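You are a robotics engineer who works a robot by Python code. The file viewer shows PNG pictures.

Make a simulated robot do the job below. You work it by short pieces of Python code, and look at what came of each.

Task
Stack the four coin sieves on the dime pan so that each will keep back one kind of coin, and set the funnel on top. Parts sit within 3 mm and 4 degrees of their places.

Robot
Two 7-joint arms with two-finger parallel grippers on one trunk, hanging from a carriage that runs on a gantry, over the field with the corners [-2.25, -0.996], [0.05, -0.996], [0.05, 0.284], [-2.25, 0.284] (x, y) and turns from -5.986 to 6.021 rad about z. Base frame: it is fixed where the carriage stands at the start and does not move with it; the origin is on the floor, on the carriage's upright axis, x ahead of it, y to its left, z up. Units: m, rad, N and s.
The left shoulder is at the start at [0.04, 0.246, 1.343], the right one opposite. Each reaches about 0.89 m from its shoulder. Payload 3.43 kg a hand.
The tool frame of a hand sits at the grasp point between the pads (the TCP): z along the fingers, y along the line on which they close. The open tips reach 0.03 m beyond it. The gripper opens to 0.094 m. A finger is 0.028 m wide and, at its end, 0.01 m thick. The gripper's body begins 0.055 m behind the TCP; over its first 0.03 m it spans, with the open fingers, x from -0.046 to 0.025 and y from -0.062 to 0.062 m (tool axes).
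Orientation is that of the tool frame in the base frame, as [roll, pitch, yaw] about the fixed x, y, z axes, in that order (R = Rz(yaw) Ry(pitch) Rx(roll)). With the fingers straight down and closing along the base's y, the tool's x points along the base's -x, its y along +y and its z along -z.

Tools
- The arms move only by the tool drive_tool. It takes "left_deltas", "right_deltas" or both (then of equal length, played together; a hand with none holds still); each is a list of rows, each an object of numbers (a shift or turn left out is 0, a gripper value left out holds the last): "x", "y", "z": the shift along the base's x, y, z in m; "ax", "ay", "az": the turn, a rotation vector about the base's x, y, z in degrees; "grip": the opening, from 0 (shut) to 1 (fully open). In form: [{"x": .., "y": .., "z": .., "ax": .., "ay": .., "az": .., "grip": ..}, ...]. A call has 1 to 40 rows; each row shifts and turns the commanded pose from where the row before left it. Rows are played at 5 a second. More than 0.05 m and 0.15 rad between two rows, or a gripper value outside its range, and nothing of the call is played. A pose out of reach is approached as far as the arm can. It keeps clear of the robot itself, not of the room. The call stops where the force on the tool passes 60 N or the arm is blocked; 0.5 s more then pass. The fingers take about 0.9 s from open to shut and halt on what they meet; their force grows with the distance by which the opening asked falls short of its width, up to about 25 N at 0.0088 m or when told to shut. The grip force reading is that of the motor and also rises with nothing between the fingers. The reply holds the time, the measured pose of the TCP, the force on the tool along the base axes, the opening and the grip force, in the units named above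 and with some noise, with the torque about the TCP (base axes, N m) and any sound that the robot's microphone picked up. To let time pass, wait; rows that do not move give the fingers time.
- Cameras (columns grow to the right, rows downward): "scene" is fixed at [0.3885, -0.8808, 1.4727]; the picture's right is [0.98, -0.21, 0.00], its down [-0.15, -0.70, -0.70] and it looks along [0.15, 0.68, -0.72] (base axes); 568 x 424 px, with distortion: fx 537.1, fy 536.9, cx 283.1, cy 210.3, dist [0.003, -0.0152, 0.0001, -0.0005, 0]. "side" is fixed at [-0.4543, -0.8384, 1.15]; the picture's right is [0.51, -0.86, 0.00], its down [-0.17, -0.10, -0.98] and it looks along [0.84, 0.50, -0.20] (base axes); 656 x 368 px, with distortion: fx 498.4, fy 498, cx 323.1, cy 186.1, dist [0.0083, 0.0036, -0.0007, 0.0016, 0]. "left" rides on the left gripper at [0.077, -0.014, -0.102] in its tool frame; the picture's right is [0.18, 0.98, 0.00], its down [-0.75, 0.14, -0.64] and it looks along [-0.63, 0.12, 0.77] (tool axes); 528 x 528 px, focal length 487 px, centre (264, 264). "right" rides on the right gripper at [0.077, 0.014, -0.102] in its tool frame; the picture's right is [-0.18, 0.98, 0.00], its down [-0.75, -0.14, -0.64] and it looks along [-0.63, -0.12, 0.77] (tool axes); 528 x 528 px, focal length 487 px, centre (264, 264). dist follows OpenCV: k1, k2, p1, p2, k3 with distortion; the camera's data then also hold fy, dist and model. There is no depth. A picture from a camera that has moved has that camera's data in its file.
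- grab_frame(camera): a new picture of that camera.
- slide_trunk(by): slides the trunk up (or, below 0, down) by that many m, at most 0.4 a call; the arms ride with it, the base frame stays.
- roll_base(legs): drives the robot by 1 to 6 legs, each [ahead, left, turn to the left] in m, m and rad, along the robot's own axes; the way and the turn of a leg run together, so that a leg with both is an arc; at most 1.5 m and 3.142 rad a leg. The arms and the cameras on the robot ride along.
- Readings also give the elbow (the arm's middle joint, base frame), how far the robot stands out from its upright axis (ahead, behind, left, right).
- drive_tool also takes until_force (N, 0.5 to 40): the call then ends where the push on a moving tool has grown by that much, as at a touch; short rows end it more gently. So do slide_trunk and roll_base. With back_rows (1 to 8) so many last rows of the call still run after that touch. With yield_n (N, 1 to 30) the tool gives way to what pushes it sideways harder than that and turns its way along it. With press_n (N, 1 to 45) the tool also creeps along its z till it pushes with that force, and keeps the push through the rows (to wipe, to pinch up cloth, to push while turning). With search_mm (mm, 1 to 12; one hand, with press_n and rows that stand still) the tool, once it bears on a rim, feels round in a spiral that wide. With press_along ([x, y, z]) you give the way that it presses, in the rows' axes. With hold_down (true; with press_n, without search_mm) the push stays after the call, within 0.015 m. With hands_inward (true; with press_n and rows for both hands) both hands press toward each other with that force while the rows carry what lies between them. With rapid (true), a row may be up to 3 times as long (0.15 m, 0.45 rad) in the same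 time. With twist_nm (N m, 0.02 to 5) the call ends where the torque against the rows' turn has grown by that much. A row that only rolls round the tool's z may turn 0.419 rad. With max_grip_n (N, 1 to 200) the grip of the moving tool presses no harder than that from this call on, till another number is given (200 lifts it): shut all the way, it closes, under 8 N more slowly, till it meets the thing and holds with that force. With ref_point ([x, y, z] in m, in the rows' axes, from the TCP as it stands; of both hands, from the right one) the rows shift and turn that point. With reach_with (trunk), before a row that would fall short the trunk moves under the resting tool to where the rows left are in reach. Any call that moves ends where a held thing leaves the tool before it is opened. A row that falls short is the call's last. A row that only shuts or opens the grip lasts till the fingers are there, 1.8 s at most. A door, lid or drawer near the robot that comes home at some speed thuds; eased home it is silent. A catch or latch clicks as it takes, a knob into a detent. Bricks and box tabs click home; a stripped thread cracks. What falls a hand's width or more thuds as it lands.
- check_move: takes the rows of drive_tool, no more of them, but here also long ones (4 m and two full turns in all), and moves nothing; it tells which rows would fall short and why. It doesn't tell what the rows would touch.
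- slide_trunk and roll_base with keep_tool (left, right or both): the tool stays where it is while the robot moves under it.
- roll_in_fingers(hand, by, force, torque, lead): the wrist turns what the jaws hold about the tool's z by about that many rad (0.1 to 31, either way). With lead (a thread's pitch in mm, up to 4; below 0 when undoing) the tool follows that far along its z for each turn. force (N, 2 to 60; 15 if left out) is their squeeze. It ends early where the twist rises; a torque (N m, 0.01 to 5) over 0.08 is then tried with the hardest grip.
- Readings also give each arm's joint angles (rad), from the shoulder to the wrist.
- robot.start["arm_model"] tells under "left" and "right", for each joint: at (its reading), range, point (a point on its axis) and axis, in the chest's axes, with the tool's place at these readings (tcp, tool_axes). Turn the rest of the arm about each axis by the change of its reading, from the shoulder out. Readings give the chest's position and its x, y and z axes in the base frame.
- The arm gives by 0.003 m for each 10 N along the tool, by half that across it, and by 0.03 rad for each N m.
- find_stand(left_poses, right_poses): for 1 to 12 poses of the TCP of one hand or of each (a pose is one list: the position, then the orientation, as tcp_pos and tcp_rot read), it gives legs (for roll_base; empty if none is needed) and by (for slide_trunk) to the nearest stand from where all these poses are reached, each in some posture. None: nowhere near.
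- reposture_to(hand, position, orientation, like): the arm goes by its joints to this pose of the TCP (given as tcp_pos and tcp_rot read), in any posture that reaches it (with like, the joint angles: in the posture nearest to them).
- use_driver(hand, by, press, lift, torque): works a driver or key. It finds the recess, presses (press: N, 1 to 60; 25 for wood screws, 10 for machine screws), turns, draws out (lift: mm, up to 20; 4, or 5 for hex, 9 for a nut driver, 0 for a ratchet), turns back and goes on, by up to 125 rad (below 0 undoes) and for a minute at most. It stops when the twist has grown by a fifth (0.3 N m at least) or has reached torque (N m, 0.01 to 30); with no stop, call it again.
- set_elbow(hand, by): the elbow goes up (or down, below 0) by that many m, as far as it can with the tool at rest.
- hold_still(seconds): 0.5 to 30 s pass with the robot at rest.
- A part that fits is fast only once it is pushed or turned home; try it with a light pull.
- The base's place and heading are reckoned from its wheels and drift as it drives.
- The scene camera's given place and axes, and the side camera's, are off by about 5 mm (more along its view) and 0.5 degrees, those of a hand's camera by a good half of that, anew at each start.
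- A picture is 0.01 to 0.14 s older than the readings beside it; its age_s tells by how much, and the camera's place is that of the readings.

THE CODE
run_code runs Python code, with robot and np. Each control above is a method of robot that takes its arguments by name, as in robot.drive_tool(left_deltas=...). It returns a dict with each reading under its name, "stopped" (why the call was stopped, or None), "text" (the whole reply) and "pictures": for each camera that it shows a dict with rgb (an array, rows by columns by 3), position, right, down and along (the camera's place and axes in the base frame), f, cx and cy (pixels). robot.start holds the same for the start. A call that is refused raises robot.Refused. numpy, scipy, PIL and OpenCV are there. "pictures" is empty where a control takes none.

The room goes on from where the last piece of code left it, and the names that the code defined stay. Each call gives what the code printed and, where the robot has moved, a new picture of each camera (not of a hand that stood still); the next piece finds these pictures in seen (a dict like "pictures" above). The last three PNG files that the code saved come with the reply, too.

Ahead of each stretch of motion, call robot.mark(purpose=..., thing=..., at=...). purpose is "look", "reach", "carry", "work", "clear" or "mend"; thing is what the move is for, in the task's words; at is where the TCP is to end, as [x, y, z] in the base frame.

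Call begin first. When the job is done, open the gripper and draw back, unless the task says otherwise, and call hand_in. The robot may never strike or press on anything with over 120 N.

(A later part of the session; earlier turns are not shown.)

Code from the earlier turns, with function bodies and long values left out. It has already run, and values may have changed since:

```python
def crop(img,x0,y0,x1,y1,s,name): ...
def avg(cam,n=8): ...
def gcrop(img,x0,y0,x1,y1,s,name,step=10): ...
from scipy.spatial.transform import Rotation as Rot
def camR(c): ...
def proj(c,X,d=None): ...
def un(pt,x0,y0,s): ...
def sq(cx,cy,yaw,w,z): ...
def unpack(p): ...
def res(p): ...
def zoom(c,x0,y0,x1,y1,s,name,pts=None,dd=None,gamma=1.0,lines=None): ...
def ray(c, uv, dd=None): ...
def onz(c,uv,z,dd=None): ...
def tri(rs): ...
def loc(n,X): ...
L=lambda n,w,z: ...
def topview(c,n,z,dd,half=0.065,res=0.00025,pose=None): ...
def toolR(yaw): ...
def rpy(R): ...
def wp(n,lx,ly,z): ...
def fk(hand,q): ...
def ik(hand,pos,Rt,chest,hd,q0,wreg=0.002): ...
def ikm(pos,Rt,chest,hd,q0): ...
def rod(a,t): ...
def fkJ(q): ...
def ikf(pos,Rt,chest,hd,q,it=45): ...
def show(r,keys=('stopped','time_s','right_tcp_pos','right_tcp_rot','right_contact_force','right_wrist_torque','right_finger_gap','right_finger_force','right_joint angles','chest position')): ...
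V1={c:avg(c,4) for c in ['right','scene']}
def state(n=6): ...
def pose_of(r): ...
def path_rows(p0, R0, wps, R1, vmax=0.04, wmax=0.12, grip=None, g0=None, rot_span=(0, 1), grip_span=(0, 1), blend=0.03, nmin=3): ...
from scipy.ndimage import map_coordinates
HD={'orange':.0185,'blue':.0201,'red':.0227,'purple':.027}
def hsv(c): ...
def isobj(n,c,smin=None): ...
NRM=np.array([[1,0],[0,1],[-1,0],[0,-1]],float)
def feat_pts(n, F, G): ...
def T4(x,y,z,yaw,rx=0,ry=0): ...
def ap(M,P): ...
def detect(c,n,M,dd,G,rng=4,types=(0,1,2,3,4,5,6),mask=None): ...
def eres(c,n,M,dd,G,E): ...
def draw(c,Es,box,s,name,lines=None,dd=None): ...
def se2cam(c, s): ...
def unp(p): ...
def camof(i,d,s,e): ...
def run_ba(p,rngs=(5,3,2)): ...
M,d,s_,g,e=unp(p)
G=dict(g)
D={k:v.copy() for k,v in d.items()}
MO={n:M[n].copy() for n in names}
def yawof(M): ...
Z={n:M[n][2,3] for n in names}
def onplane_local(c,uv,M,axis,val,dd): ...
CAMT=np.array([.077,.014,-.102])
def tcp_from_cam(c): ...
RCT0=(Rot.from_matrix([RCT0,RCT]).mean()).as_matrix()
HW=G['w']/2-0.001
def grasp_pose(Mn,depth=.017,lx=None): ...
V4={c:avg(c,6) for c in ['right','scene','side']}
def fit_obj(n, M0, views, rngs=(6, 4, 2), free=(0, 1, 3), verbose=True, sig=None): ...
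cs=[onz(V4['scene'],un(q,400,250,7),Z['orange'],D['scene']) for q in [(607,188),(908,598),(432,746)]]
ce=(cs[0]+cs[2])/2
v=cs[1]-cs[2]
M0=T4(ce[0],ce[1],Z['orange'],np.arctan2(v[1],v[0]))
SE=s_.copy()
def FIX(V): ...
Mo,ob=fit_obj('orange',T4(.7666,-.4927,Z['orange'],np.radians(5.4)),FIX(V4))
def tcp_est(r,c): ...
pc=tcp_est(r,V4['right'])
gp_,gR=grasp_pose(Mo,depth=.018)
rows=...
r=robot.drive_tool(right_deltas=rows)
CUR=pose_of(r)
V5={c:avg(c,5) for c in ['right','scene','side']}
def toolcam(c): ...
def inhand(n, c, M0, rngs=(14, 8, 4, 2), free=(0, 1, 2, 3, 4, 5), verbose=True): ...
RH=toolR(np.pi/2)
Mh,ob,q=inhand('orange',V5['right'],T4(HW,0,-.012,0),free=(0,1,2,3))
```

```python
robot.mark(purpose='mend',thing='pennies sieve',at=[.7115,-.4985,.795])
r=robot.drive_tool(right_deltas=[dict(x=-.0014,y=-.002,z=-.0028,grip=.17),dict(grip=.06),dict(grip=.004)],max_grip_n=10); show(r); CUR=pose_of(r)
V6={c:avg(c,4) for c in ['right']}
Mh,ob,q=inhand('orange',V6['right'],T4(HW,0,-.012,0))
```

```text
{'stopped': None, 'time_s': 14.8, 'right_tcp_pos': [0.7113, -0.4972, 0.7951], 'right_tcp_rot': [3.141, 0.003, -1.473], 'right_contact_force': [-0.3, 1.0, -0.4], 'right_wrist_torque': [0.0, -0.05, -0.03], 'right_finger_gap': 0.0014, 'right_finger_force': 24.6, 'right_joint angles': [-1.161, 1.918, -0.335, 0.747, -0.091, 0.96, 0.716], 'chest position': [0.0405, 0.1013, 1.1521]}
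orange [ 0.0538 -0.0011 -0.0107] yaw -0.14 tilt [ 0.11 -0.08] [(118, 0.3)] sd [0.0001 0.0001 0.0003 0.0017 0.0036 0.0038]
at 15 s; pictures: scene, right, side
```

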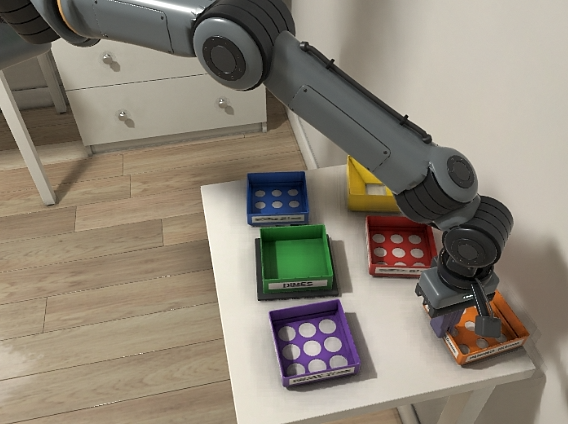

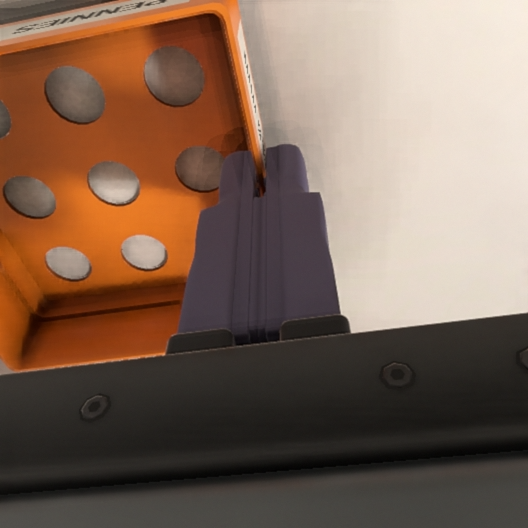

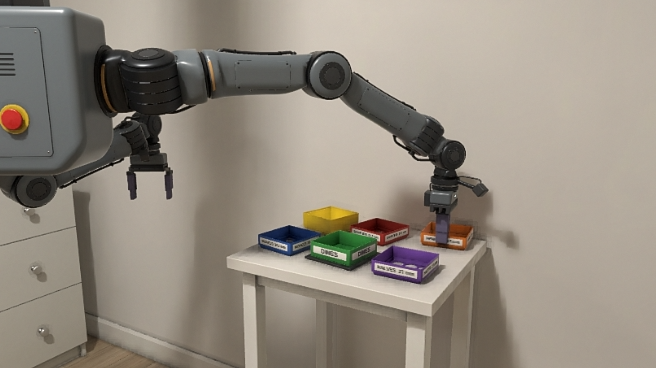

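```python
def place_pose(Mt,Mh,dz):
    yaw=yawof(Mt)-yawof(Mh); Rz=Rot.from_euler('z',yaw).as_matrix()
    return Mt[:3,3]+[0,0,dz]-Rz@Mh[:3,3],toolR(yaw+np.pi/2)
pc=tcp_est(r,V6['right']); tp,tR=place_pose(MO['green'],Mh,.034+.009)
rows=path_rows(pc,CUR[1],[np.r_[pc[:2],.875],np.r_[tp[:2],.875],tp],tR,vmax=0.036,rot_span=(.15,.9),blend=.035)
print(len(rows),tp,robot.check_move(right_deltas=rows)['text'])
robot.mark(purpose='carry',thing='pennies sieve',at=[float(x) for x in tp-[0,0,.017]])
r=robot.drive_tool(right_deltas=rows); show(r); CUR=pose_of(r)
V7={c:avg(c,6) for c in ['right','scene','side']}
Mh,ob,q=inhand('orange',V7['right'],Mh,rngs=(8,4,2))
def worldH(r,c):
    M=np.eye(4); M[:3,3]=tcp_est(r,c); M[:3,:3]=Rot.from_matrix([pose_of(r)[1],tcp_from_cam(c)[1]]).mean().as_matrix()@RH.T; return M
Mw=worldH(r,V7['right'])@Mh; print('by hand',Mw[:3,3].round(4),np.degrees(yawof(Mw)).round(2),np.degrees(Mw[:2,2]).round(2))
Mf,ob=fit_obj('orange',Mw,FIX(V7),free=(0,1,2,3))
Mg,ob2=fit_obj('green',MO['green'],FIX(V7))
for (c,dd),box,sc,nm in zip(FIX(V7),[(240,180,360,310),(290,205,400,280)],(8,10),('a.png','b.png')):
    draw(c,[E for cc,_,E in ob+ob2 if cc['f']==c['f']],box,sc,nm,lines=[ap(Mf,sq(0,0,0,G['w'],0))],dd=dd)
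```

```text
16 [ 0.47381353 -0.31239182  0.84628636] every row is in reach
{'stopped': None, 'time_s': 18.4, 'right_tcp_pos': [0.4743, -0.3116, 0.8457], 'right_tcp_rot': [3.138, 0.008, -1.712], 'right_contact_force': [0.2, 0.0, -1.4], 'right_wrist_torque': [-0.03, 0.0, -0.01], 'right_finger_gap': 0.0014, 'right_finger_force': 11.0, 'right_joint angles': [0.016, 2.361, -1.185, 2.203, -0.286, 0.201, 0.927], 'chest position': [0.0405, 0.1013, 1.1526]}
orange [ 0.0535 -0.0016 -0.0089] yaw -0.06 tilt [1.24 1.37] [(77, 0.14)] sd [0.0001 0.0001 0.0003 0.0026 0.0048 0.0043]
by hand [ 0.5266 -0.3209  0.8366] -8.18 [1.56 0.73]
orange [ 0.5291 -0.3211  0.8325] yaw -7.99 tilt [1.55 0.74] [(81, 0.19), (82, 0.3)] sd [0.0003 0.0004 0.0004 0.0061]
green [ 0.5271 -0.321   0.7926] yaw -8.16 tilt [0. 0.] [(47, 0.22), (39, 0.23)] sd [0.0006 0.0003 0.0091]
at 18 s; pictures: scene, right, side, a.png, b.png
```

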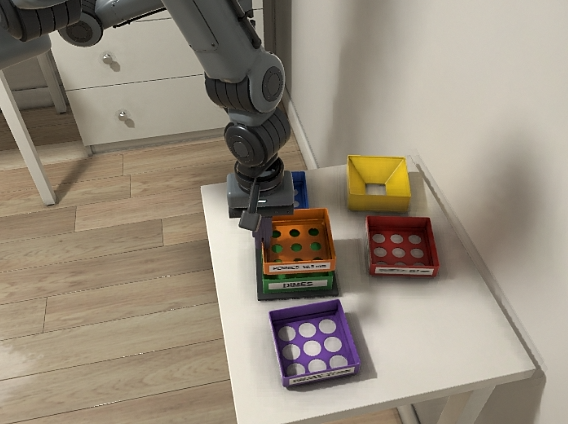

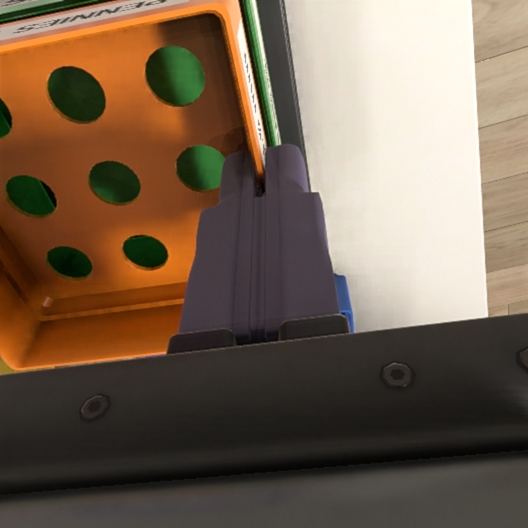

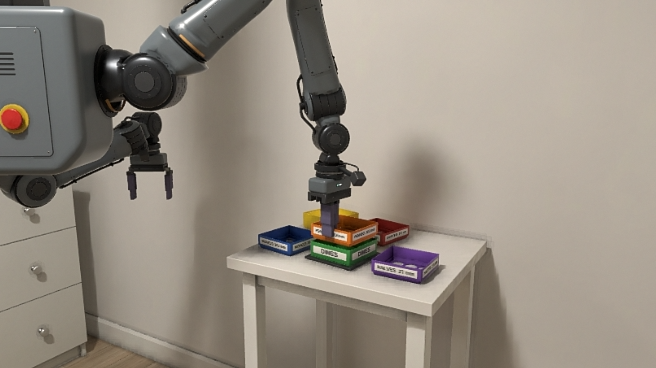

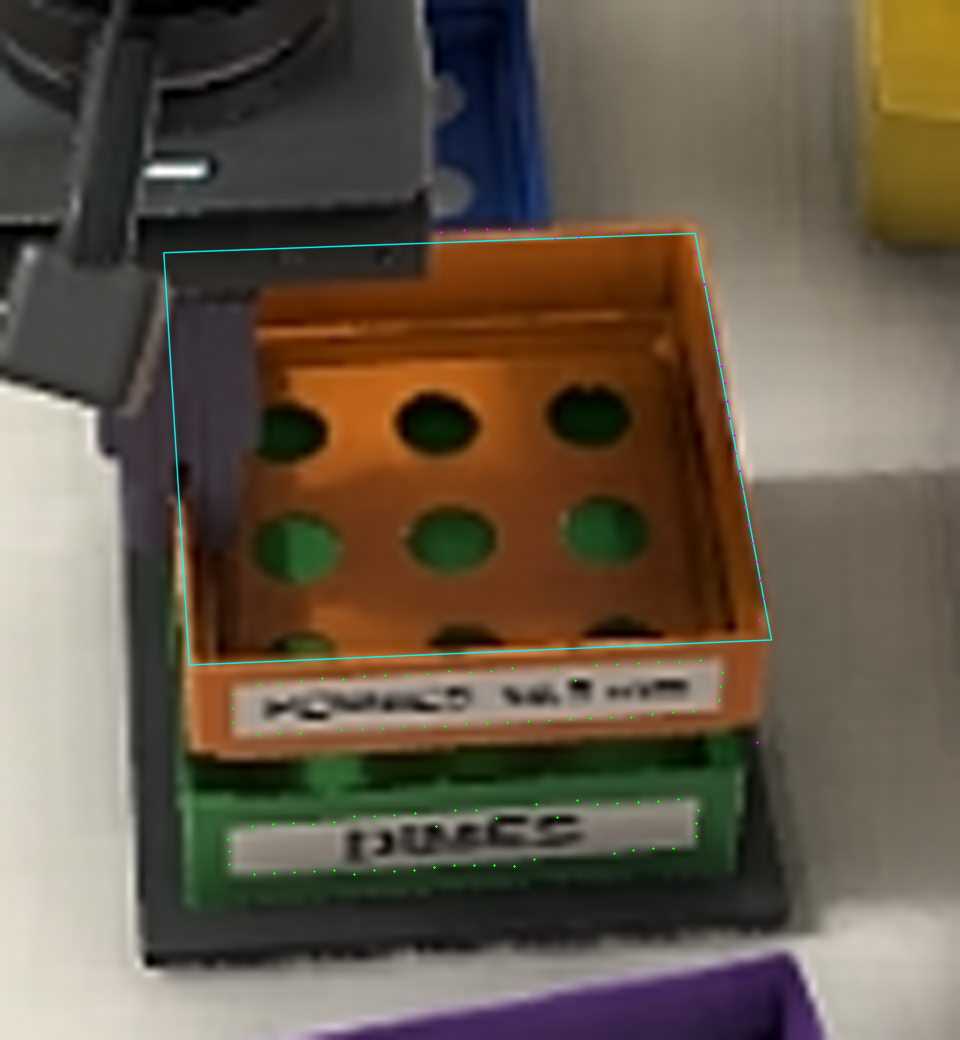

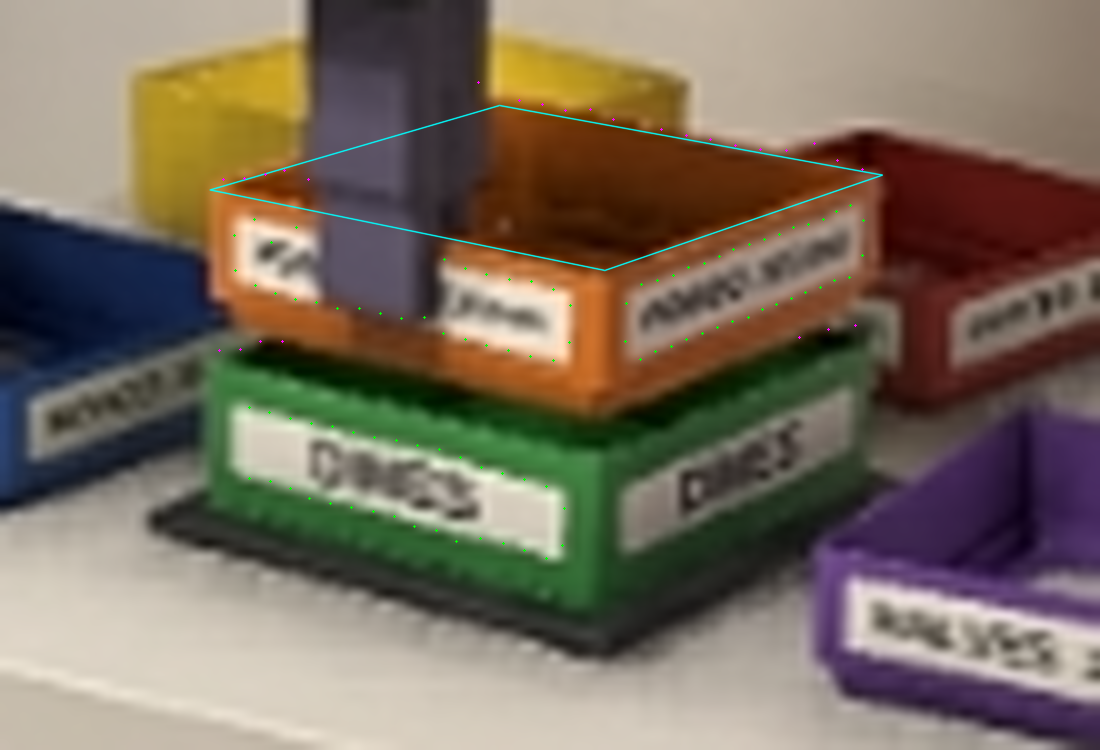

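```python
import inspect
def detect(c,n,M,dd,G,rng=4,types=(0,1,2,3,4,5,6),mask=None):
    img=c['f32']; cp=np.linalg.inv(M)@np.r_[c['position'],1]; cp=cp[:3]; dist=np.linalg.norm(cp)
    pxm=c['f']/dist; ns=int(np.clip(0.11*pxm/3,12,40)); F=[]
    for k in range(4):
        fc=(NRM[k]@cp[:2]-G['w']/2)/dist
        if fc<-0.03: F+=[(0,k,t) for t in np.linspace(-.9,.9,ns)]
        elif fc*pxm*0.016>3.5 and n!='yellow':
            if np.hypot(*cp[:2])/dist*pxm*.016>3.5:
                F+=[(ty,k,t) for ty in(1,2) for t in np.linspace(-.9,.9,ns)]+[(ty,k,t) for ty in(3,4) for t in np.linspace(.2,.8,max(4,ns//6))]
        if n=='yellow': F+=[(6,k,t) for t in np.linspace(-.8,.8,max(4,ns//3))]
    if n in HD and cp[2]/dist>.5: F+=[(5,k,t) for k in range(9) for t in np.linspace(0,2*np.pi,16 if pxm>1500 else 12,endpoint=False)]
    F=np.array([f for f in F if f[0] in types],float)
    if len(F)==0: return None
    P,T,I=feat_pts(n,F,G)
    lam=(0-P[:,2])/(cp[2]-P[:,2]); Q=P+(cp-P)*lam[:,None]
    vis=(F[:,0]<5)|(np.abs(Q[:,:2]).max(1)<G['w']/2-.002-2.5/pxm)
    u=proj(c,ap(M,P),dd); tv=proj(c,ap(M,P+1e-4*T),dd)-u; iv=proj(c,ap(M,P+1e-4*I),dd)-u
    nv=np.stack([-tv[:,1],tv[:,0]],1); nv/=np.linalg.norm(nv,axis=1)[:,None]; nv*=np.sign((nv*iv).sum(1))[:,None]
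    H,Wd=img.shape[:2]; ss=np.arange(-rng-2,rng+2.01,.25); out=[]
    for i in range(len(F)):
        if not vis[i]: continue
        q=u[i]+ss[:,None]*nv[i]
        if q.min()<1 or q[:,0].max()>Wd-2 or q[:,1].max()>H-2: continue
        if mask is not None and mask[q[:,1].astype(int),q[:,0].astype(int)].any(): continue
        pr=np.stack([map_coordinates(img[...,j],[q[:,1],q[:,0]],order=1) for j in range(3)],1)
        ob=isobj(n,pr); j=np.arange(8,len(ss)-8); h=hsv(pr)
        ok=ob[j+7]&~ob[j-7]
        if 0<F[i,0]<5: ok&=(h[j-7,1]<.42)&(h[j-7,2]>.3)
        gr=np.linalg.norm(pr[j+2]-pr[j-2],axis=1)*ok
        if gr.max()<14: continue
        b=j[np.argmax(gr)]; dv=pr[b+6]-pr[b-6]; a=(pr[b-6:b+7]-pr[b-6])@dv/(dv@dv)
        cr=np.where((a[:-1]<.5)&(a[1:]>=.5))[0]
        if len(cr)!=1: continue
        s0=ss[b-6+cr[0]]+.25*(.5-a[cr[0]])/(a[cr[0]+1]-a[cr[0]])
        out.append(np.r_[F[i],u[i]+s0*nv[i],nv[i]])
    return np.array(out) if len(out)>3 else None
Mh,ob,q=inhand('orange',V7['right'],T4(.0538,-.0011,-.0107,0),rngs=(6,4,2))
Mw=worldH(r,V7['right'])@Mh; print('by hand',Mw[:3,3].round(4),np.degrees(yawof(Mw)).round(2),np.degrees(Mw[:2,2]).round(2))
Mf,ob=fit_obj('orange',Mw,FIX(V7),free=(0,1,2,3,4,5))
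Mf,ob=fit_obj('orange',Mw,FIX(V7),free=(0,1,2,3))
Mg2,ob3=fit_obj('green',MO['green'],[(V7['right'],D['right'])],rngs=(6,4))
print(tcp_from_cam(V7['right'])[0],r['right_tcp_pos'])
zoom(V7['right'],0,0,330,200,4,'a.png',dd=D['right'],lines=[ap(MO['green'],sq(0,0,0,G['w'],0))])
```

```text
orange [ 0.054  -0.0008 -0.0117] yaw -0.09 tilt [-0.2  -0.47] [(186, 0.4)] sd [0.0001 0.0001 0.0003 0.0014 0.003  0.0032]
by hand [ 0.5272 -0.3201  0.8338] -8.22 [-0.12 -0.88]
orange [ 0.529  -0.3209  0.8332] yaw -8.02 tilt [ 0.38 -0.68] [(153, 0.12), (89, 0.12)] sd [0.0003 0.0003 0.0003 0.0045 0.0042 0.0053]
orange [ 0.5288 -0.3211  0.8335] yaw -8.12 tilt [-0.12 -0.88] [(155, 0.11), (86, 0.18)] sd [0.0002 0.0003 0.0004 0.0044]
Traceback (most recent call last):
  File "code26", line 43, in <module>
    Mg2,ob3=fit_obj('green',MO['green'],[(V7['right'],D['right'])],rngs=(6,4))
            ~~~~~~~^^^^^^^^^^^^^^^^^^^^^^^^^^^^^^^^^^^^^^^^^^^^^^^^^^^^^^^^^^^
  File "code20", line 15, in fit_obj
    so=least_squares(f,x,x_scale=.001); x=so.x
  File "code20", line 13, in f
    M=Mof(x); r_=np.concatenate([eres(c,n,M,dd,G,E) for c,dd,E in ob])/0.4
                 ~~~~~~~~~~~~~~^^^^^^^^^^^^^^^^^^^^^^^^^^^^^^^^^^^^^^^
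ValueError: need at least one array to concatenate
at 18 s; pictures: none, as the robot has not moved
```

```python
q=dict(V7['right'])
# hand camera placed by the sieve itself
def cam_from(c,MwH):
    q=dict(c); q['position']=ap(MwH,(RH@CAMT)[None])[0]; q['right'],q['down'],q['along']=RCT0@RH.T@MwH[:3,:3].T; return q
Hh=worldH(r,V7['right']); Hf=Hh.copy(); Hf[:3,3]+=Mf[:3,3]-Mw[:3,3]
for H_,nm in((Hh,'a.png'),(Hf,'b.png')):
    zoom(cam_from(V7['right'],H_),130,0,330,160,5,nm,dd=D['right'],lines=[ap(MO['green'],sq(0,0,0,G['w']-.0006,0))])
```

```text
at 18 s; pictures: a.png, b.png
```

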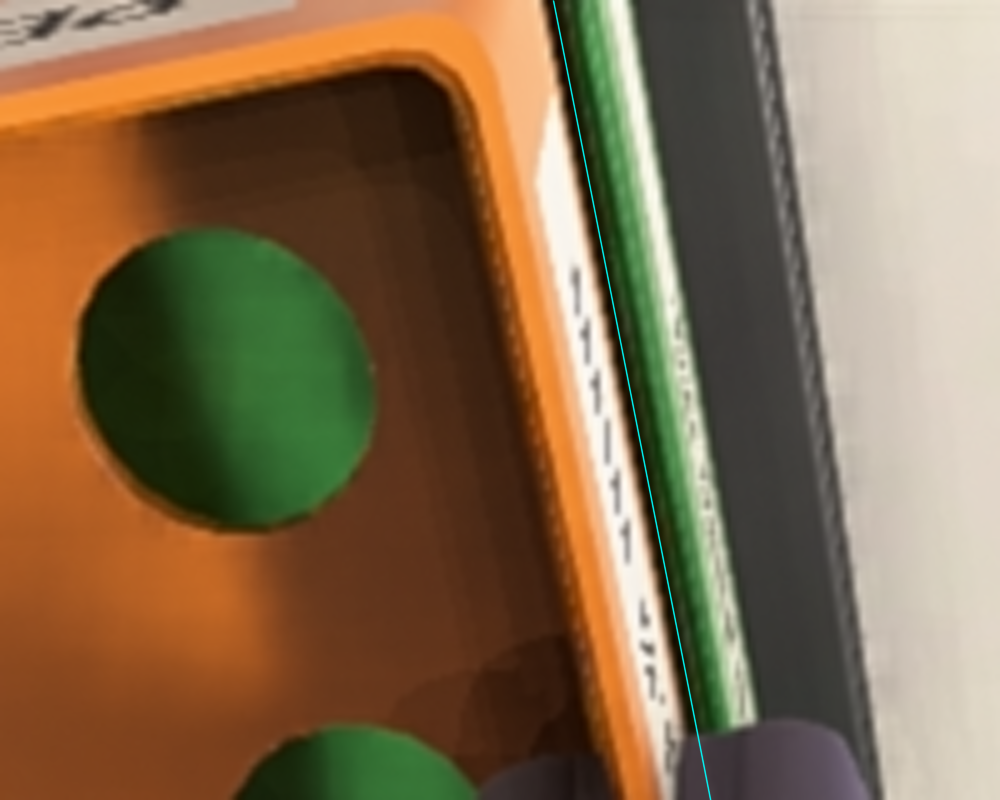

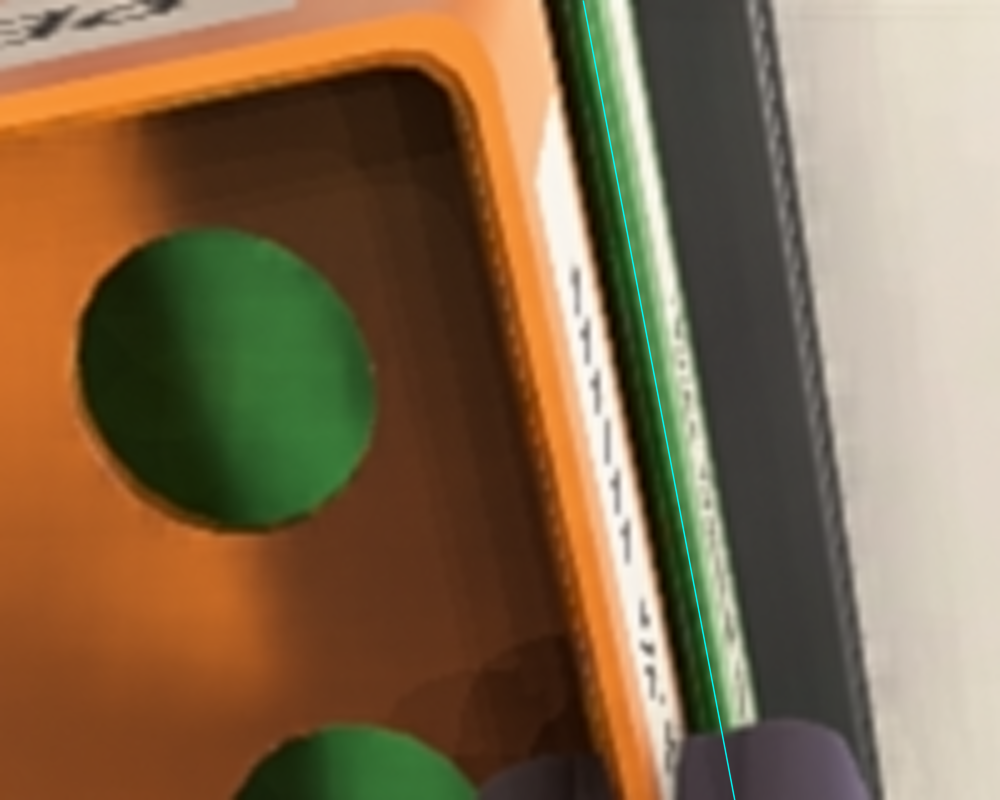

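```python
robot.mark(purpose='carry',thing='pennies sieve',at=[.4725,-.3116,.831])
rows=[dict(x=-.0018,y=.0002,z=-.002,ax=-.45)]+[dict(z=-.003)]*3+[dict(z=-.0015)]*4
r=robot.drive_tool(right_deltas=rows,until_force=4); show(r); CUR=pose_of(r)
V8={c:avg(c,5) for c in ['right','scene','side']}
Mh,ob,q=inhand('orange',V8['right'],Mh,rngs=(6,4,2))
M0=MO['green'].copy(); M0[2,3]+=.026
Mf,ob=fit_obj('orange',M0,FIX(V8),free=(0,1,2,3,4,5))
Mg,_=fit_obj('green',MO['green'],FIX(V8))
zoom(V8['side'],290,205,400,280,10,'a.png',gamma=.7)
```

```text
{'stopped': "stopped in row 8 (right hand): the force on the tool changed by as much as was asked; the commanded pose now lies on the row's line, as far along as the tool got", 'time_s': 20.6, 'right_tcp_pos': [0.4727, -0.3133, 0.8327], 'right_tcp_rot': [3.138, 0.0, -1.713], 'right_contact_force': [0.6, -0.3, 0.3], 'right_wrist_torque': [0.1, -0.05, -0.01], 'right_finger_gap': 0.0014, 'right_finger_force': 10.5, 'right_joint angles': [0.003, 2.32, -1.187, 2.194, -0.288, 0.161, 0.922], 'chest position': [0.0405, 0.1013, 1.1525]}
orange [ 0.0546 -0.0008 -0.0117] yaw -0.07 tilt [ 0.07 -0.84] [(159, 0.3)] sd [0.0001 0.0001 0.0003 0.0013 0.003  0.0033]
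orange [ 0.5263 -0.3219  0.8194] yaw -8.06 tilt [-0.27 -0.42] [(154, 0.13), (81, 0.15)] sd [0.0003 0.0004 0.0004 0.0046 0.0043 0.0059]
green [ 0.527  -0.3208  0.7926] yaw -8.07 tilt [0. 0.] [(38, 0.17), (35, 0.19)] sd [0.0006 0.0003 0.0086]
at 21 s; pictures: scene, right, side, a.png
```

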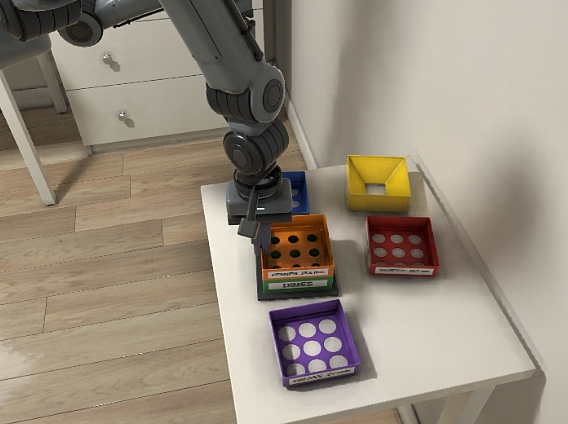

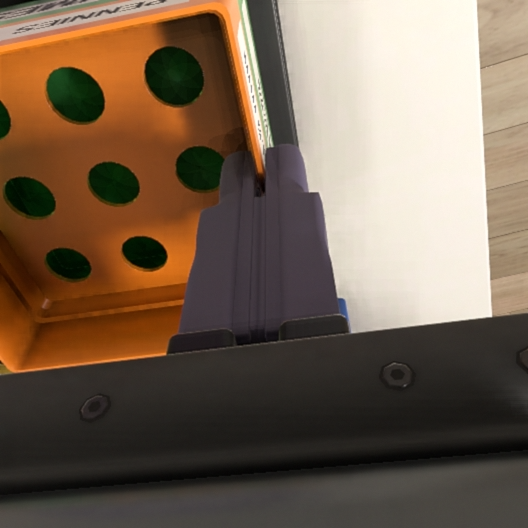

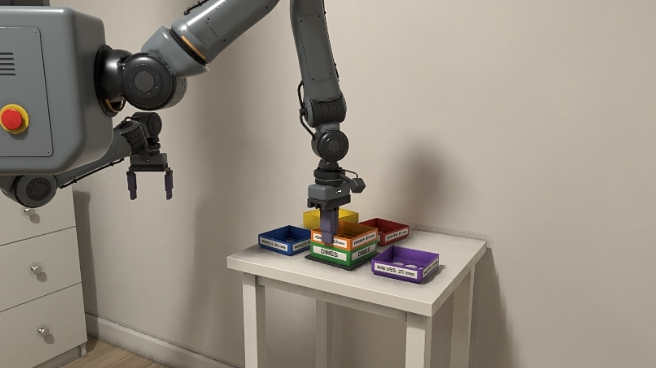

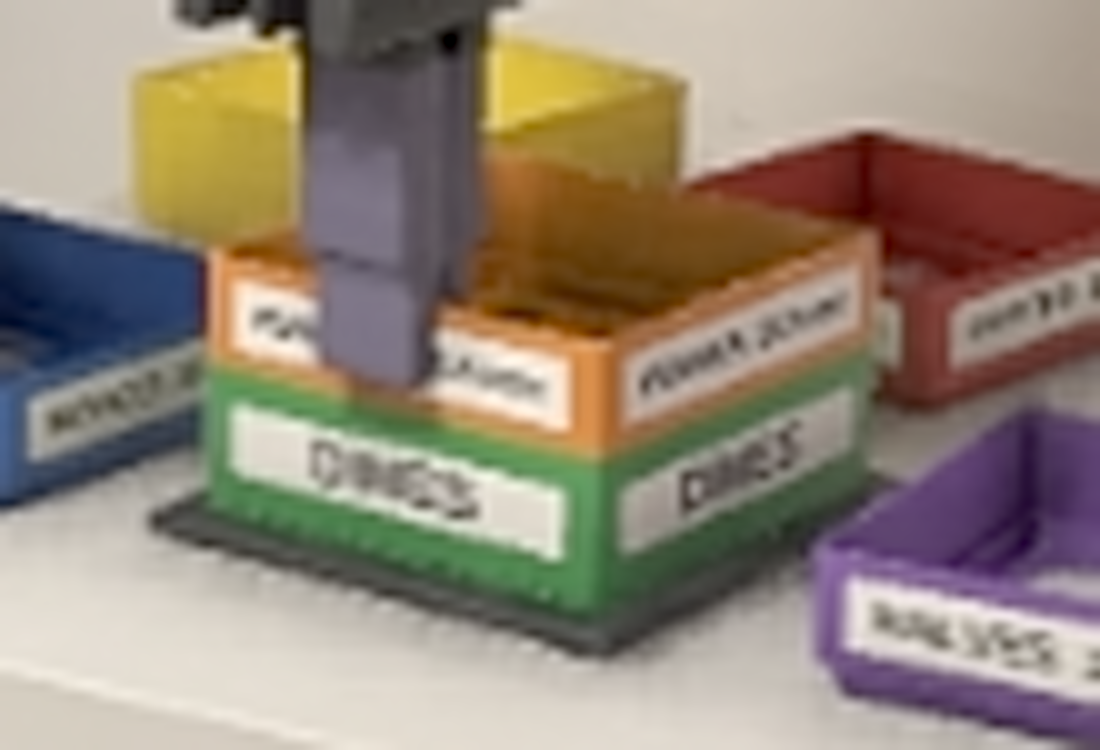

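```python
def release_and_go(nxt,clear_z,hover=.018,grip=.28):
    pc=tcp_est(r,LAST['right']); gp_,gR=grasp_pose(MO[nxt],depth=-hover)
    robot.mark(purpose='clear',thing=TH[HELD],at=[float(pc[0]),float(pc[1]),float(clear_z)])
    rr=robot.drive_tool(right_deltas=[dict(grip=grip)])
    rows=path_rows(pc,pose_of(rr)[1],[np.r_[pc[:2],clear_z],np.r_[gp_[:2],clear_z],gp_],gR,vmax=0.036,rot_span=(.2,.95),blend=.025)
    ck=robot.check_move(right_deltas=rows)['text']; print(len(rows),ck)
    assert ck.startswith('every row')
    robot.mark(purpose='reach',thing=TH[nxt],at=[float(x) for x in grasp_pose(MO[nxt])[0]])
    return robot.drive_tool(right_deltas=rows)
TH={'orange':'pennies sieve','blue':'nickels sieve','red':'quarters sieve','purple':'halves sieve','yellow':'funnel'}
MO['orange']=T4(*Mf[:3,3],yawof(Mf)); LAST=V8; HELD='orange'
r=release_and_go('blue',.885); show(r); CUR=pose_of(r)
LAST={c:avg(c,5) for c in ['right','scene','side']}
def look_at(n):
    Hh=worldH(r,LAST['right']); M0=np.linalg.inv(Hh)@MO[n]
    Mh,ob,q=inhand(n,LAST['right'],M0,rngs=(10,5,2),free=(0,1,2,3))
    print('expected in hand frame',M0[:3,3].round(4),np.degrees(yawof(M0)).round(2))
    draw(q,[ob[0][2]],(0,0,528,380),2,'a.png',lines=[ap(Mh,sq(0,0,0,G['w'],0))],dd=D['right'])
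    return Mh,Hh
Mh,Hh=look_at('blue')
Mf,_=fit_obj('orange',MO['orange'],FIX(LAST),free=(0,1,2,3,4,5))
```

```text
11 every row is in reach
{'stopped': None, 'time_s': 23.9, 'right_tcp_pos': [0.4739, -0.1543, 0.8312], 'right_tcp_rot': [3.14, -0.004, -1.74], 'right_contact_force': [-0.7, 0.2, 0.3], 'right_wrist_torque': [-0.01, 0.02, -0.02], 'right_finger_gap': 0.0262, 'right_finger_force': 0.1, 'right_joint angles': [-0.04, 2.117, -0.635, 2.405, -0.73, -0.051, 1.367], 'chest position': [0.0405, 0.1013, 1.1523]}
blue [ 0.0545 -0.0018 -0.0476] yaw -0.26 tilt [-0.03 -0.24] [(157, 0.31)] sd [0.0001 0.0001 0.0002 0.0014]
expected in hand frame [ 0.0558 -0.0019 -0.0481] 0.01
orange [ 0.5265 -0.3217  0.8193] yaw -7.93 tilt [-0.22 -0.48] [(168, 0.14), (99, 0.13)] sd [0.0003 0.0003 0.0003 0.0045 0.004  0.0052]
at 24 s; pictures: scene, right, side, a.png
```

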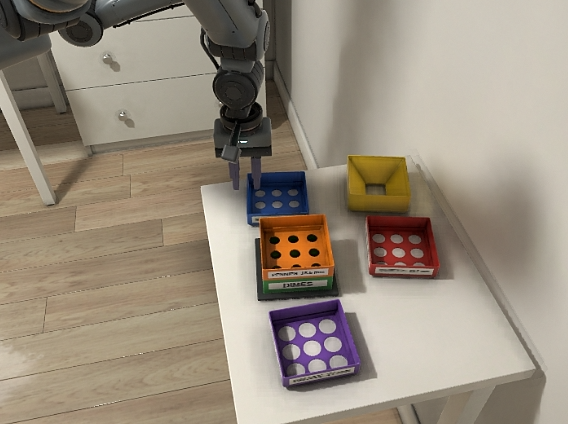

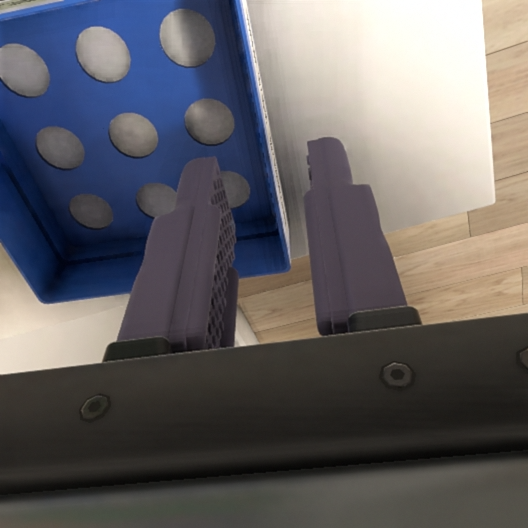

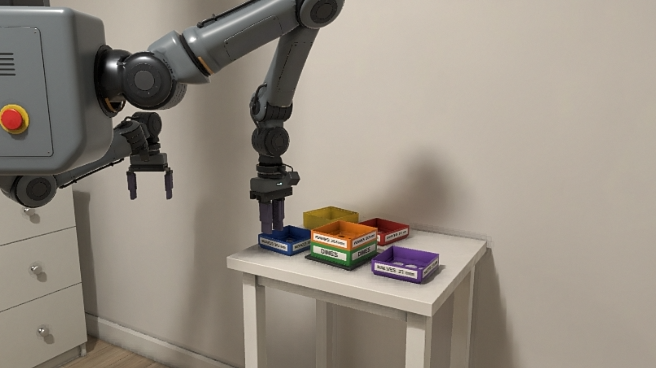

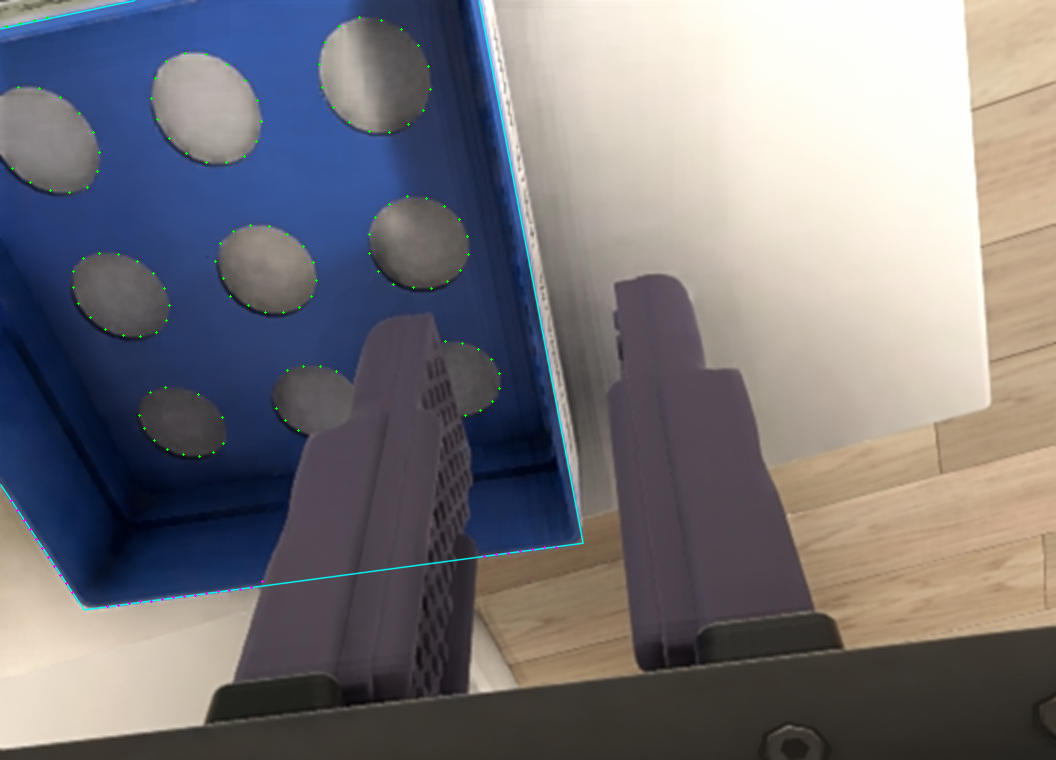

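```python
def descend_and_pinch(n,Mh,Hh,depth=.018):
    dl=Hh[:3,:3]@(Mh[:3,3]-[.0542,0,depth-.03]); pc=Hh[:3,3]
    Rn=toolR(yawof(Hh@Mh)+np.pi/2); Rc=Hh[:3,:3]@RH
    rows=path_rows(pc,Rc,[pc+dl],Rn,vmax=0.016)+[dict(grip=.15),dict(grip=.06),dict(grip=.004)]
    robot.mark(purpose='reach',thing=TH[n],at=[float(x) for x in pc+dl])
    return robot.drive_tool(right_deltas=rows,max_grip_n=12)
r=descend_and_pinch('blue',Mh,Hh); show(r); CUR=pose_of(r); HELD='blue'
LAST={c:avg(c,4) for c in ['right']}
Mh,ob,q=inhand('blue',LAST['right'],T4(.0542,0,-.012,0),rngs=(8,4,2),free=(0,1,2,3))
```

```text
{'stopped': None, 'time_s': 26.6, 'right_tcp_pos': [0.4748, -0.1595, 0.7953], 'right_tcp_rot': [-3.142, -0.002, -1.746], 'right_contact_force': [0.1, 0.3, -0.1], 'right_wrist_torque': [0.0, 0.03, 0.02], 'right_finger_gap': 0.0015, 'right_finger_force': 11.2, 'right_joint angles': [-0.112, 2.011, -0.634, 2.344, -0.73, -0.134, 1.325], 'chest position': [0.0405, 0.1013, 1.1523]}
blue [ 0.055   0.0029 -0.0128] yaw -0.27 tilt [0. 0.] [(162, 0.66)] sd [0.0001 0.0001 0.0002 0.0016]
at 27 s; pictures: scene, right, side
```

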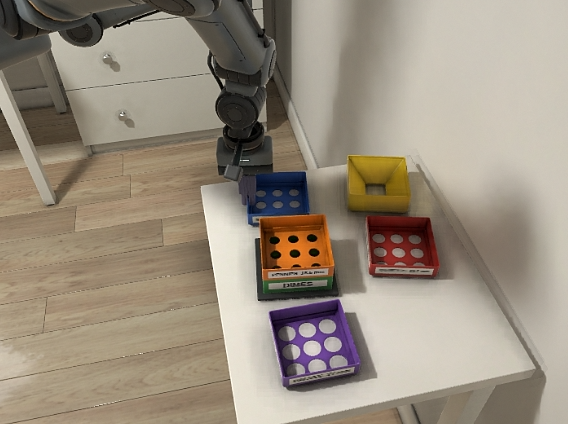

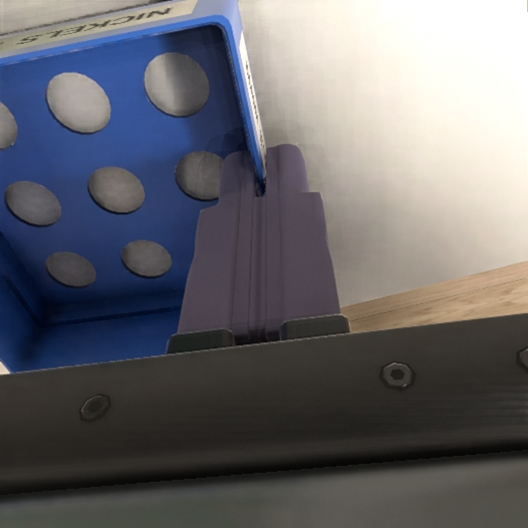

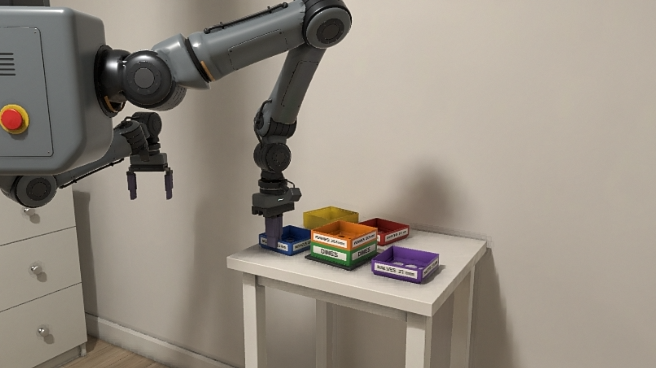

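```python
Mh,ob,q=inhand('blue',LAST['right'],Mh,rngs=(4,2))
AIM=T4(.5268,-.3211,0,np.radians(-8.05))
def carry(n,below,Mh,clear=.022,hover=.007,H=.034):
    pc=tcp_est(r,LAST['right']); Mt=AIM.copy(); Mt[2,3]=MO[below][2,3]
    tp,tR=place_pose(Mt,Mh,H+hover); zc=tp[2]+clear
    rows=path_rows(pc,pose_of(r)[1],[np.r_[pc[:2],zc],np.r_[tp[:2],zc],tp],tR,vmax=0.034,rot_span=(.25,.9),blend=.03)
    ck=robot.check_move(right_deltas=rows)['text']; print(len(rows),tp,ck); assert ck.startswith('every row')
    robot.mark(purpose='carry',thing=TH[n],at=[float(x) for x in tp-[0,0,hover+.008]])
    return robot.drive_tool(right_deltas=rows)
r=carry('blue','orange',Mh); show(r); CUR=pose_of(r)
LAST={c:avg(c,6) for c in ['right','scene','side']}
def check_hover(n,below,Mh):
    Mh,ob,q=inhand(n,LAST['right'],Mh,rngs=(6,4,2))
    Hh=worldH(r,LAST['right']); Mw=Hh@Mh; print('by hand',Mw[:3,3].round(4),np.degrees(yawof(Mw)).round(2),np.degrees(Mw[:2,2]).round(2))
    Mf,ob=fit_obj(n,Mw,FIX(LAST),free=(0,1,2,3,4,5)); Mb,_=fit_obj(below,MO[below],FIX(LAST))
    Hf=Hh.copy(); Hf[:3,3]+=Mf[:3,3]-Mw[:3,3]
    zoom(cam_from(LAST['right'],Hf),130,0,330,160,4,'c.png',dd=D['right'],lines=[ap(MO[below],sq(0,0,0,G['w']-.0006,0))])
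    for (c,dd),box,sc,nm in zip(FIX(LAST),[(240,150,360,310),(290,180,400,280)],(6,8),('a.png','b.png')):
        draw(c,[E for cc,_,E in ob if cc['f']==c['f']],box,sc,nm,lines=[ap(Mf,sq(0,0,0,G['w'],0))],dd=dd)
    return Mh,Mw,Mf
Mh,Mw,Mf=check_hover('blue','orange',Mh)
```

```text
blue [ 0.0548  0.0026 -0.0117] yaw -0.19 tilt [0.39 0.37] [(147, 0.53)] sd [0.0001 0.0001 0.0004 0.0016 0.003  0.0045]
12 [ 0.4721832  -0.31620706  0.87210704] every row is in reach
{'stopped': None, 'time_s': 29.3, 'right_tcp_pos': [0.4708, -0.3146, 0.8726], 'right_tcp_rot': [-3.135, 0.001, -1.706], 'right_contact_force': [-0.2, 0.2, -0.6], 'right_wrist_torque': [0.01, 0.01, 0.0], 'right_finger_gap': 0.0016, 'right_finger_force': 11.0, 'right_joint angles': [0.328, 2.367, -1.232, 2.231, -0.56, 0.215, 0.843], 'chest position': [0.0404, 0.1013, 1.1518]}
blue [ 0.055   0.0029 -0.0134] yaw -0.21 tilt [-0.11  0.36] [(164, 0.51)] sd [0.0001 0.0001 0.0003 0.0016 0.0031 0.004 ]
by hand [ 0.5251 -0.3192  0.859 ] -8.01 [-0.52  0.37]
blue [ 0.5262 -0.3204  0.8615] yaw -7.55 tilt [-0.05 -0.49] [(152, 0.13), (76, 0.1)] sd [0.0003 0.0003 0.0003 0.0043 0.0039 0.005 ]
orange [ 0.526  -0.3221  0.8194] yaw -7.83 tilt [0. 0.] [(64, 0.13), (85, 0.14)] sd [0.0004 0.0002 0.0063]
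at 29 s; pictures: scene, right, side, c.png, a.png, b.png
```

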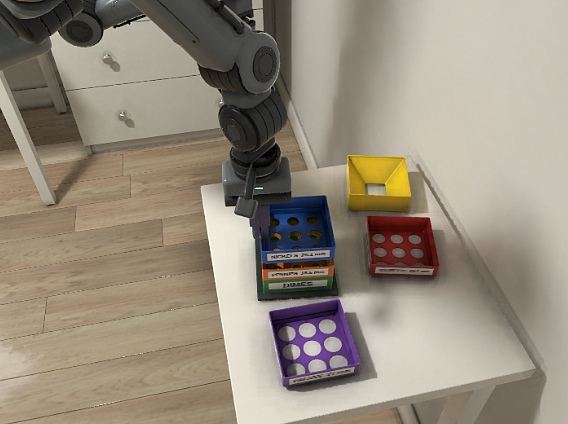

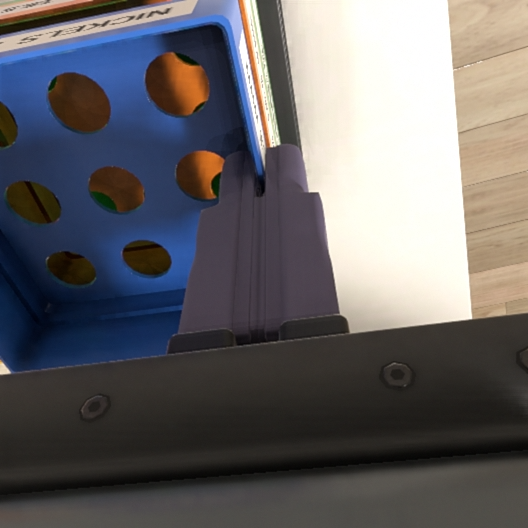

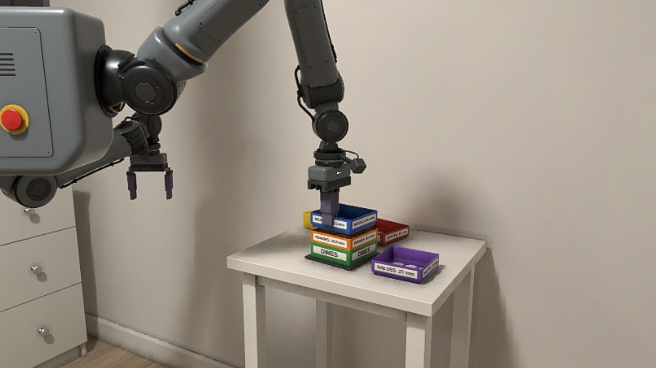

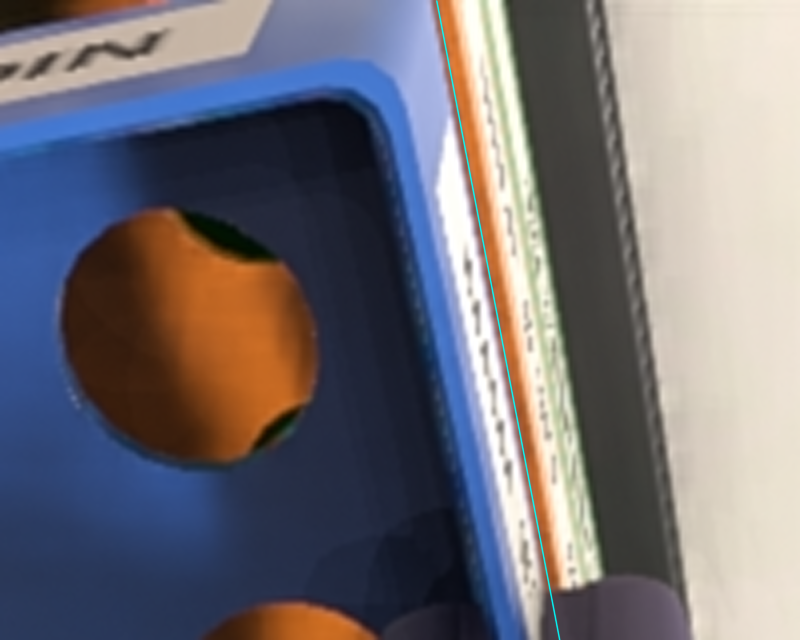

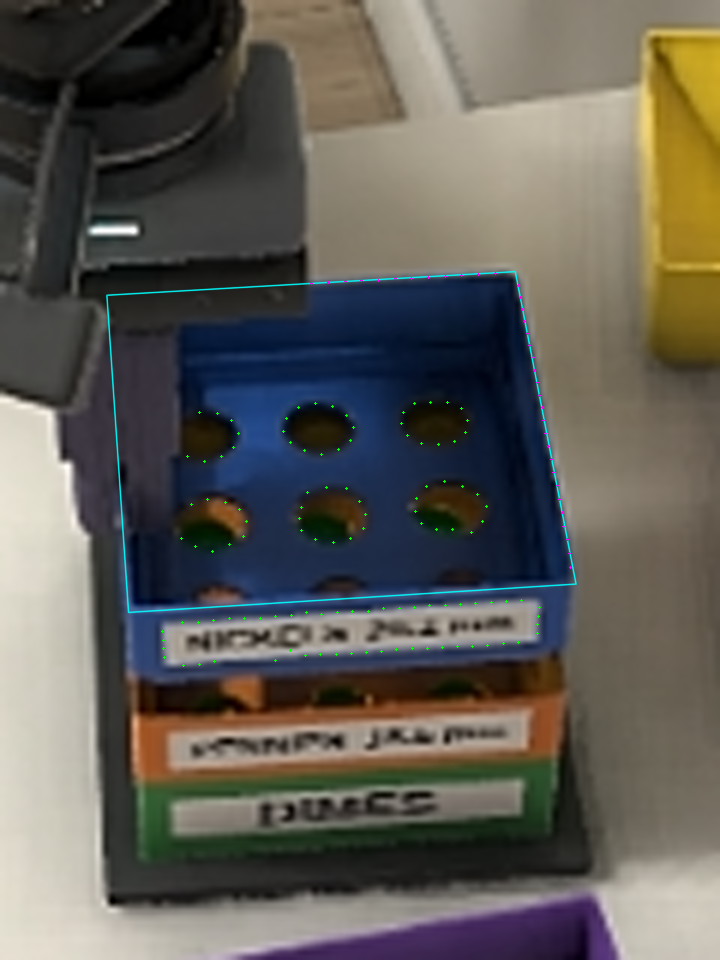

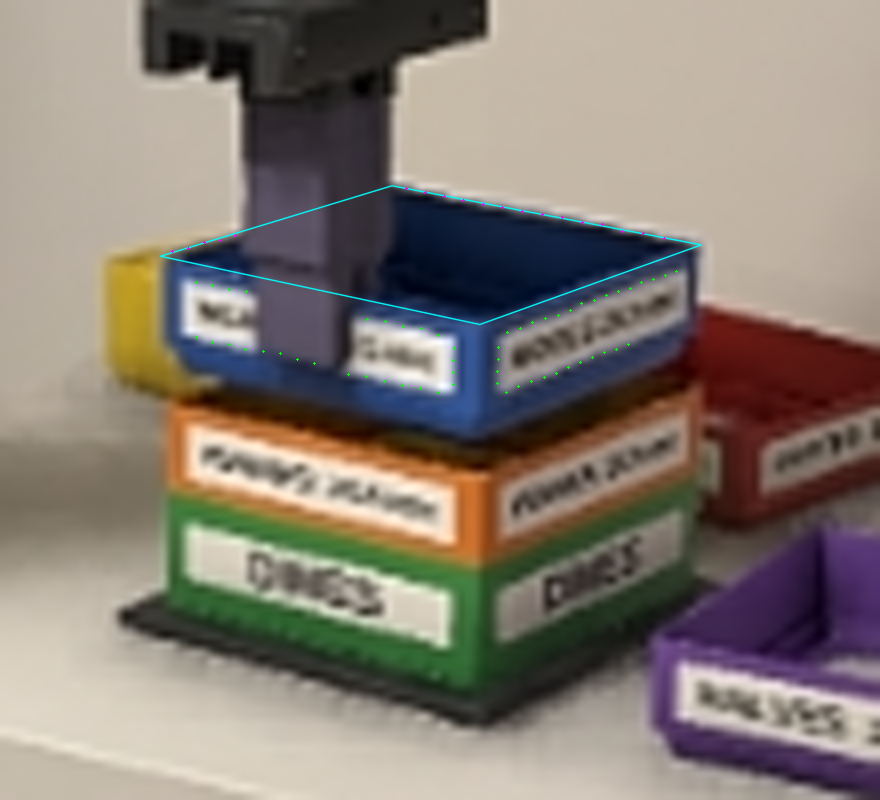

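```python
def lower(n,below,dx,dy,dz,az=0,ax=0,ay=0,step=.0265):
    pc=tcp_est(r,LAST['right'])
    robot.mark(purpose='carry',thing=TH[n],at=[float(x) for x in pc+[dx,dy,-dz]])
    k=int(np.ceil((dz-.005)/.004))
    rows=[dict(x=float(dx),y=float(dy),z=-.002,az=float(az),ax=float(ax),ay=float(ay))]+[dict(z=-float((dz-.005)/k))]*k+[dict(z=-.0015)]*4
    return robot.drive_tool(right_deltas=rows,until_force=4)
def check_seat(n,below,step=.0265):
    M0=MO[below].copy(); M0[2,3]+=step
    Mf,ob=fit_obj(n,M0,FIX(LAST),free=(0,1,2,3,4,5)); print('vs below mm',((Mf[:3,3]-MO[below][:3,3])*1000).round(1),'vs pan',((Mf[:2,3]-MO['green'][:2,3])*1000).round(1))
    zoom(LAST['side'],290,170,400,280,8,'a.png',gamma=.7); return Mf
r=lower('blue','orange',0,0,.0155,az=-.2); show(r); CUR=pose_of(r)
LAST={c:avg(c,5) for c in ['right','scene','side']}
Mf=check_seat('blue','orange')
```

```text
{'stopped': "stopped in row 8 (right hand): the force on the tool changed by as much as was asked; the commanded pose now lies on the row's line, as far along as the tool got", 'time_s': 31.4, 'right_tcp_pos': [0.4714, -0.3153, 0.8569], 'right_tcp_rot': [-3.135, 0.001, -1.706], 'right_contact_force': [-0.9, 1.1, 1.0], 'right_wrist_torque': [-0.02, 0.06, 0.03], 'right_finger_gap': 0.0016, 'right_finger_force': 11.2, 'right_joint angles': [0.321, 2.323, -1.25, 2.213, -0.55, 0.182, 0.838], 'chest position': [0.0405, 0.1013, 1.1518]}
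blue [ 0.5269 -0.3215  0.845 ] yaw -7.74 tilt [-0.13 -0.22] [(135, 0.14), (55, 0.1)] sd [0.0002 0.0004 0.0004 0.0043 0.0043 0.0055]
vs below mm [ 0.6  0.3 25.6] vs pan [-0.1 -0.7]
at 31 s; pictures: scene, right, side, a.png
```

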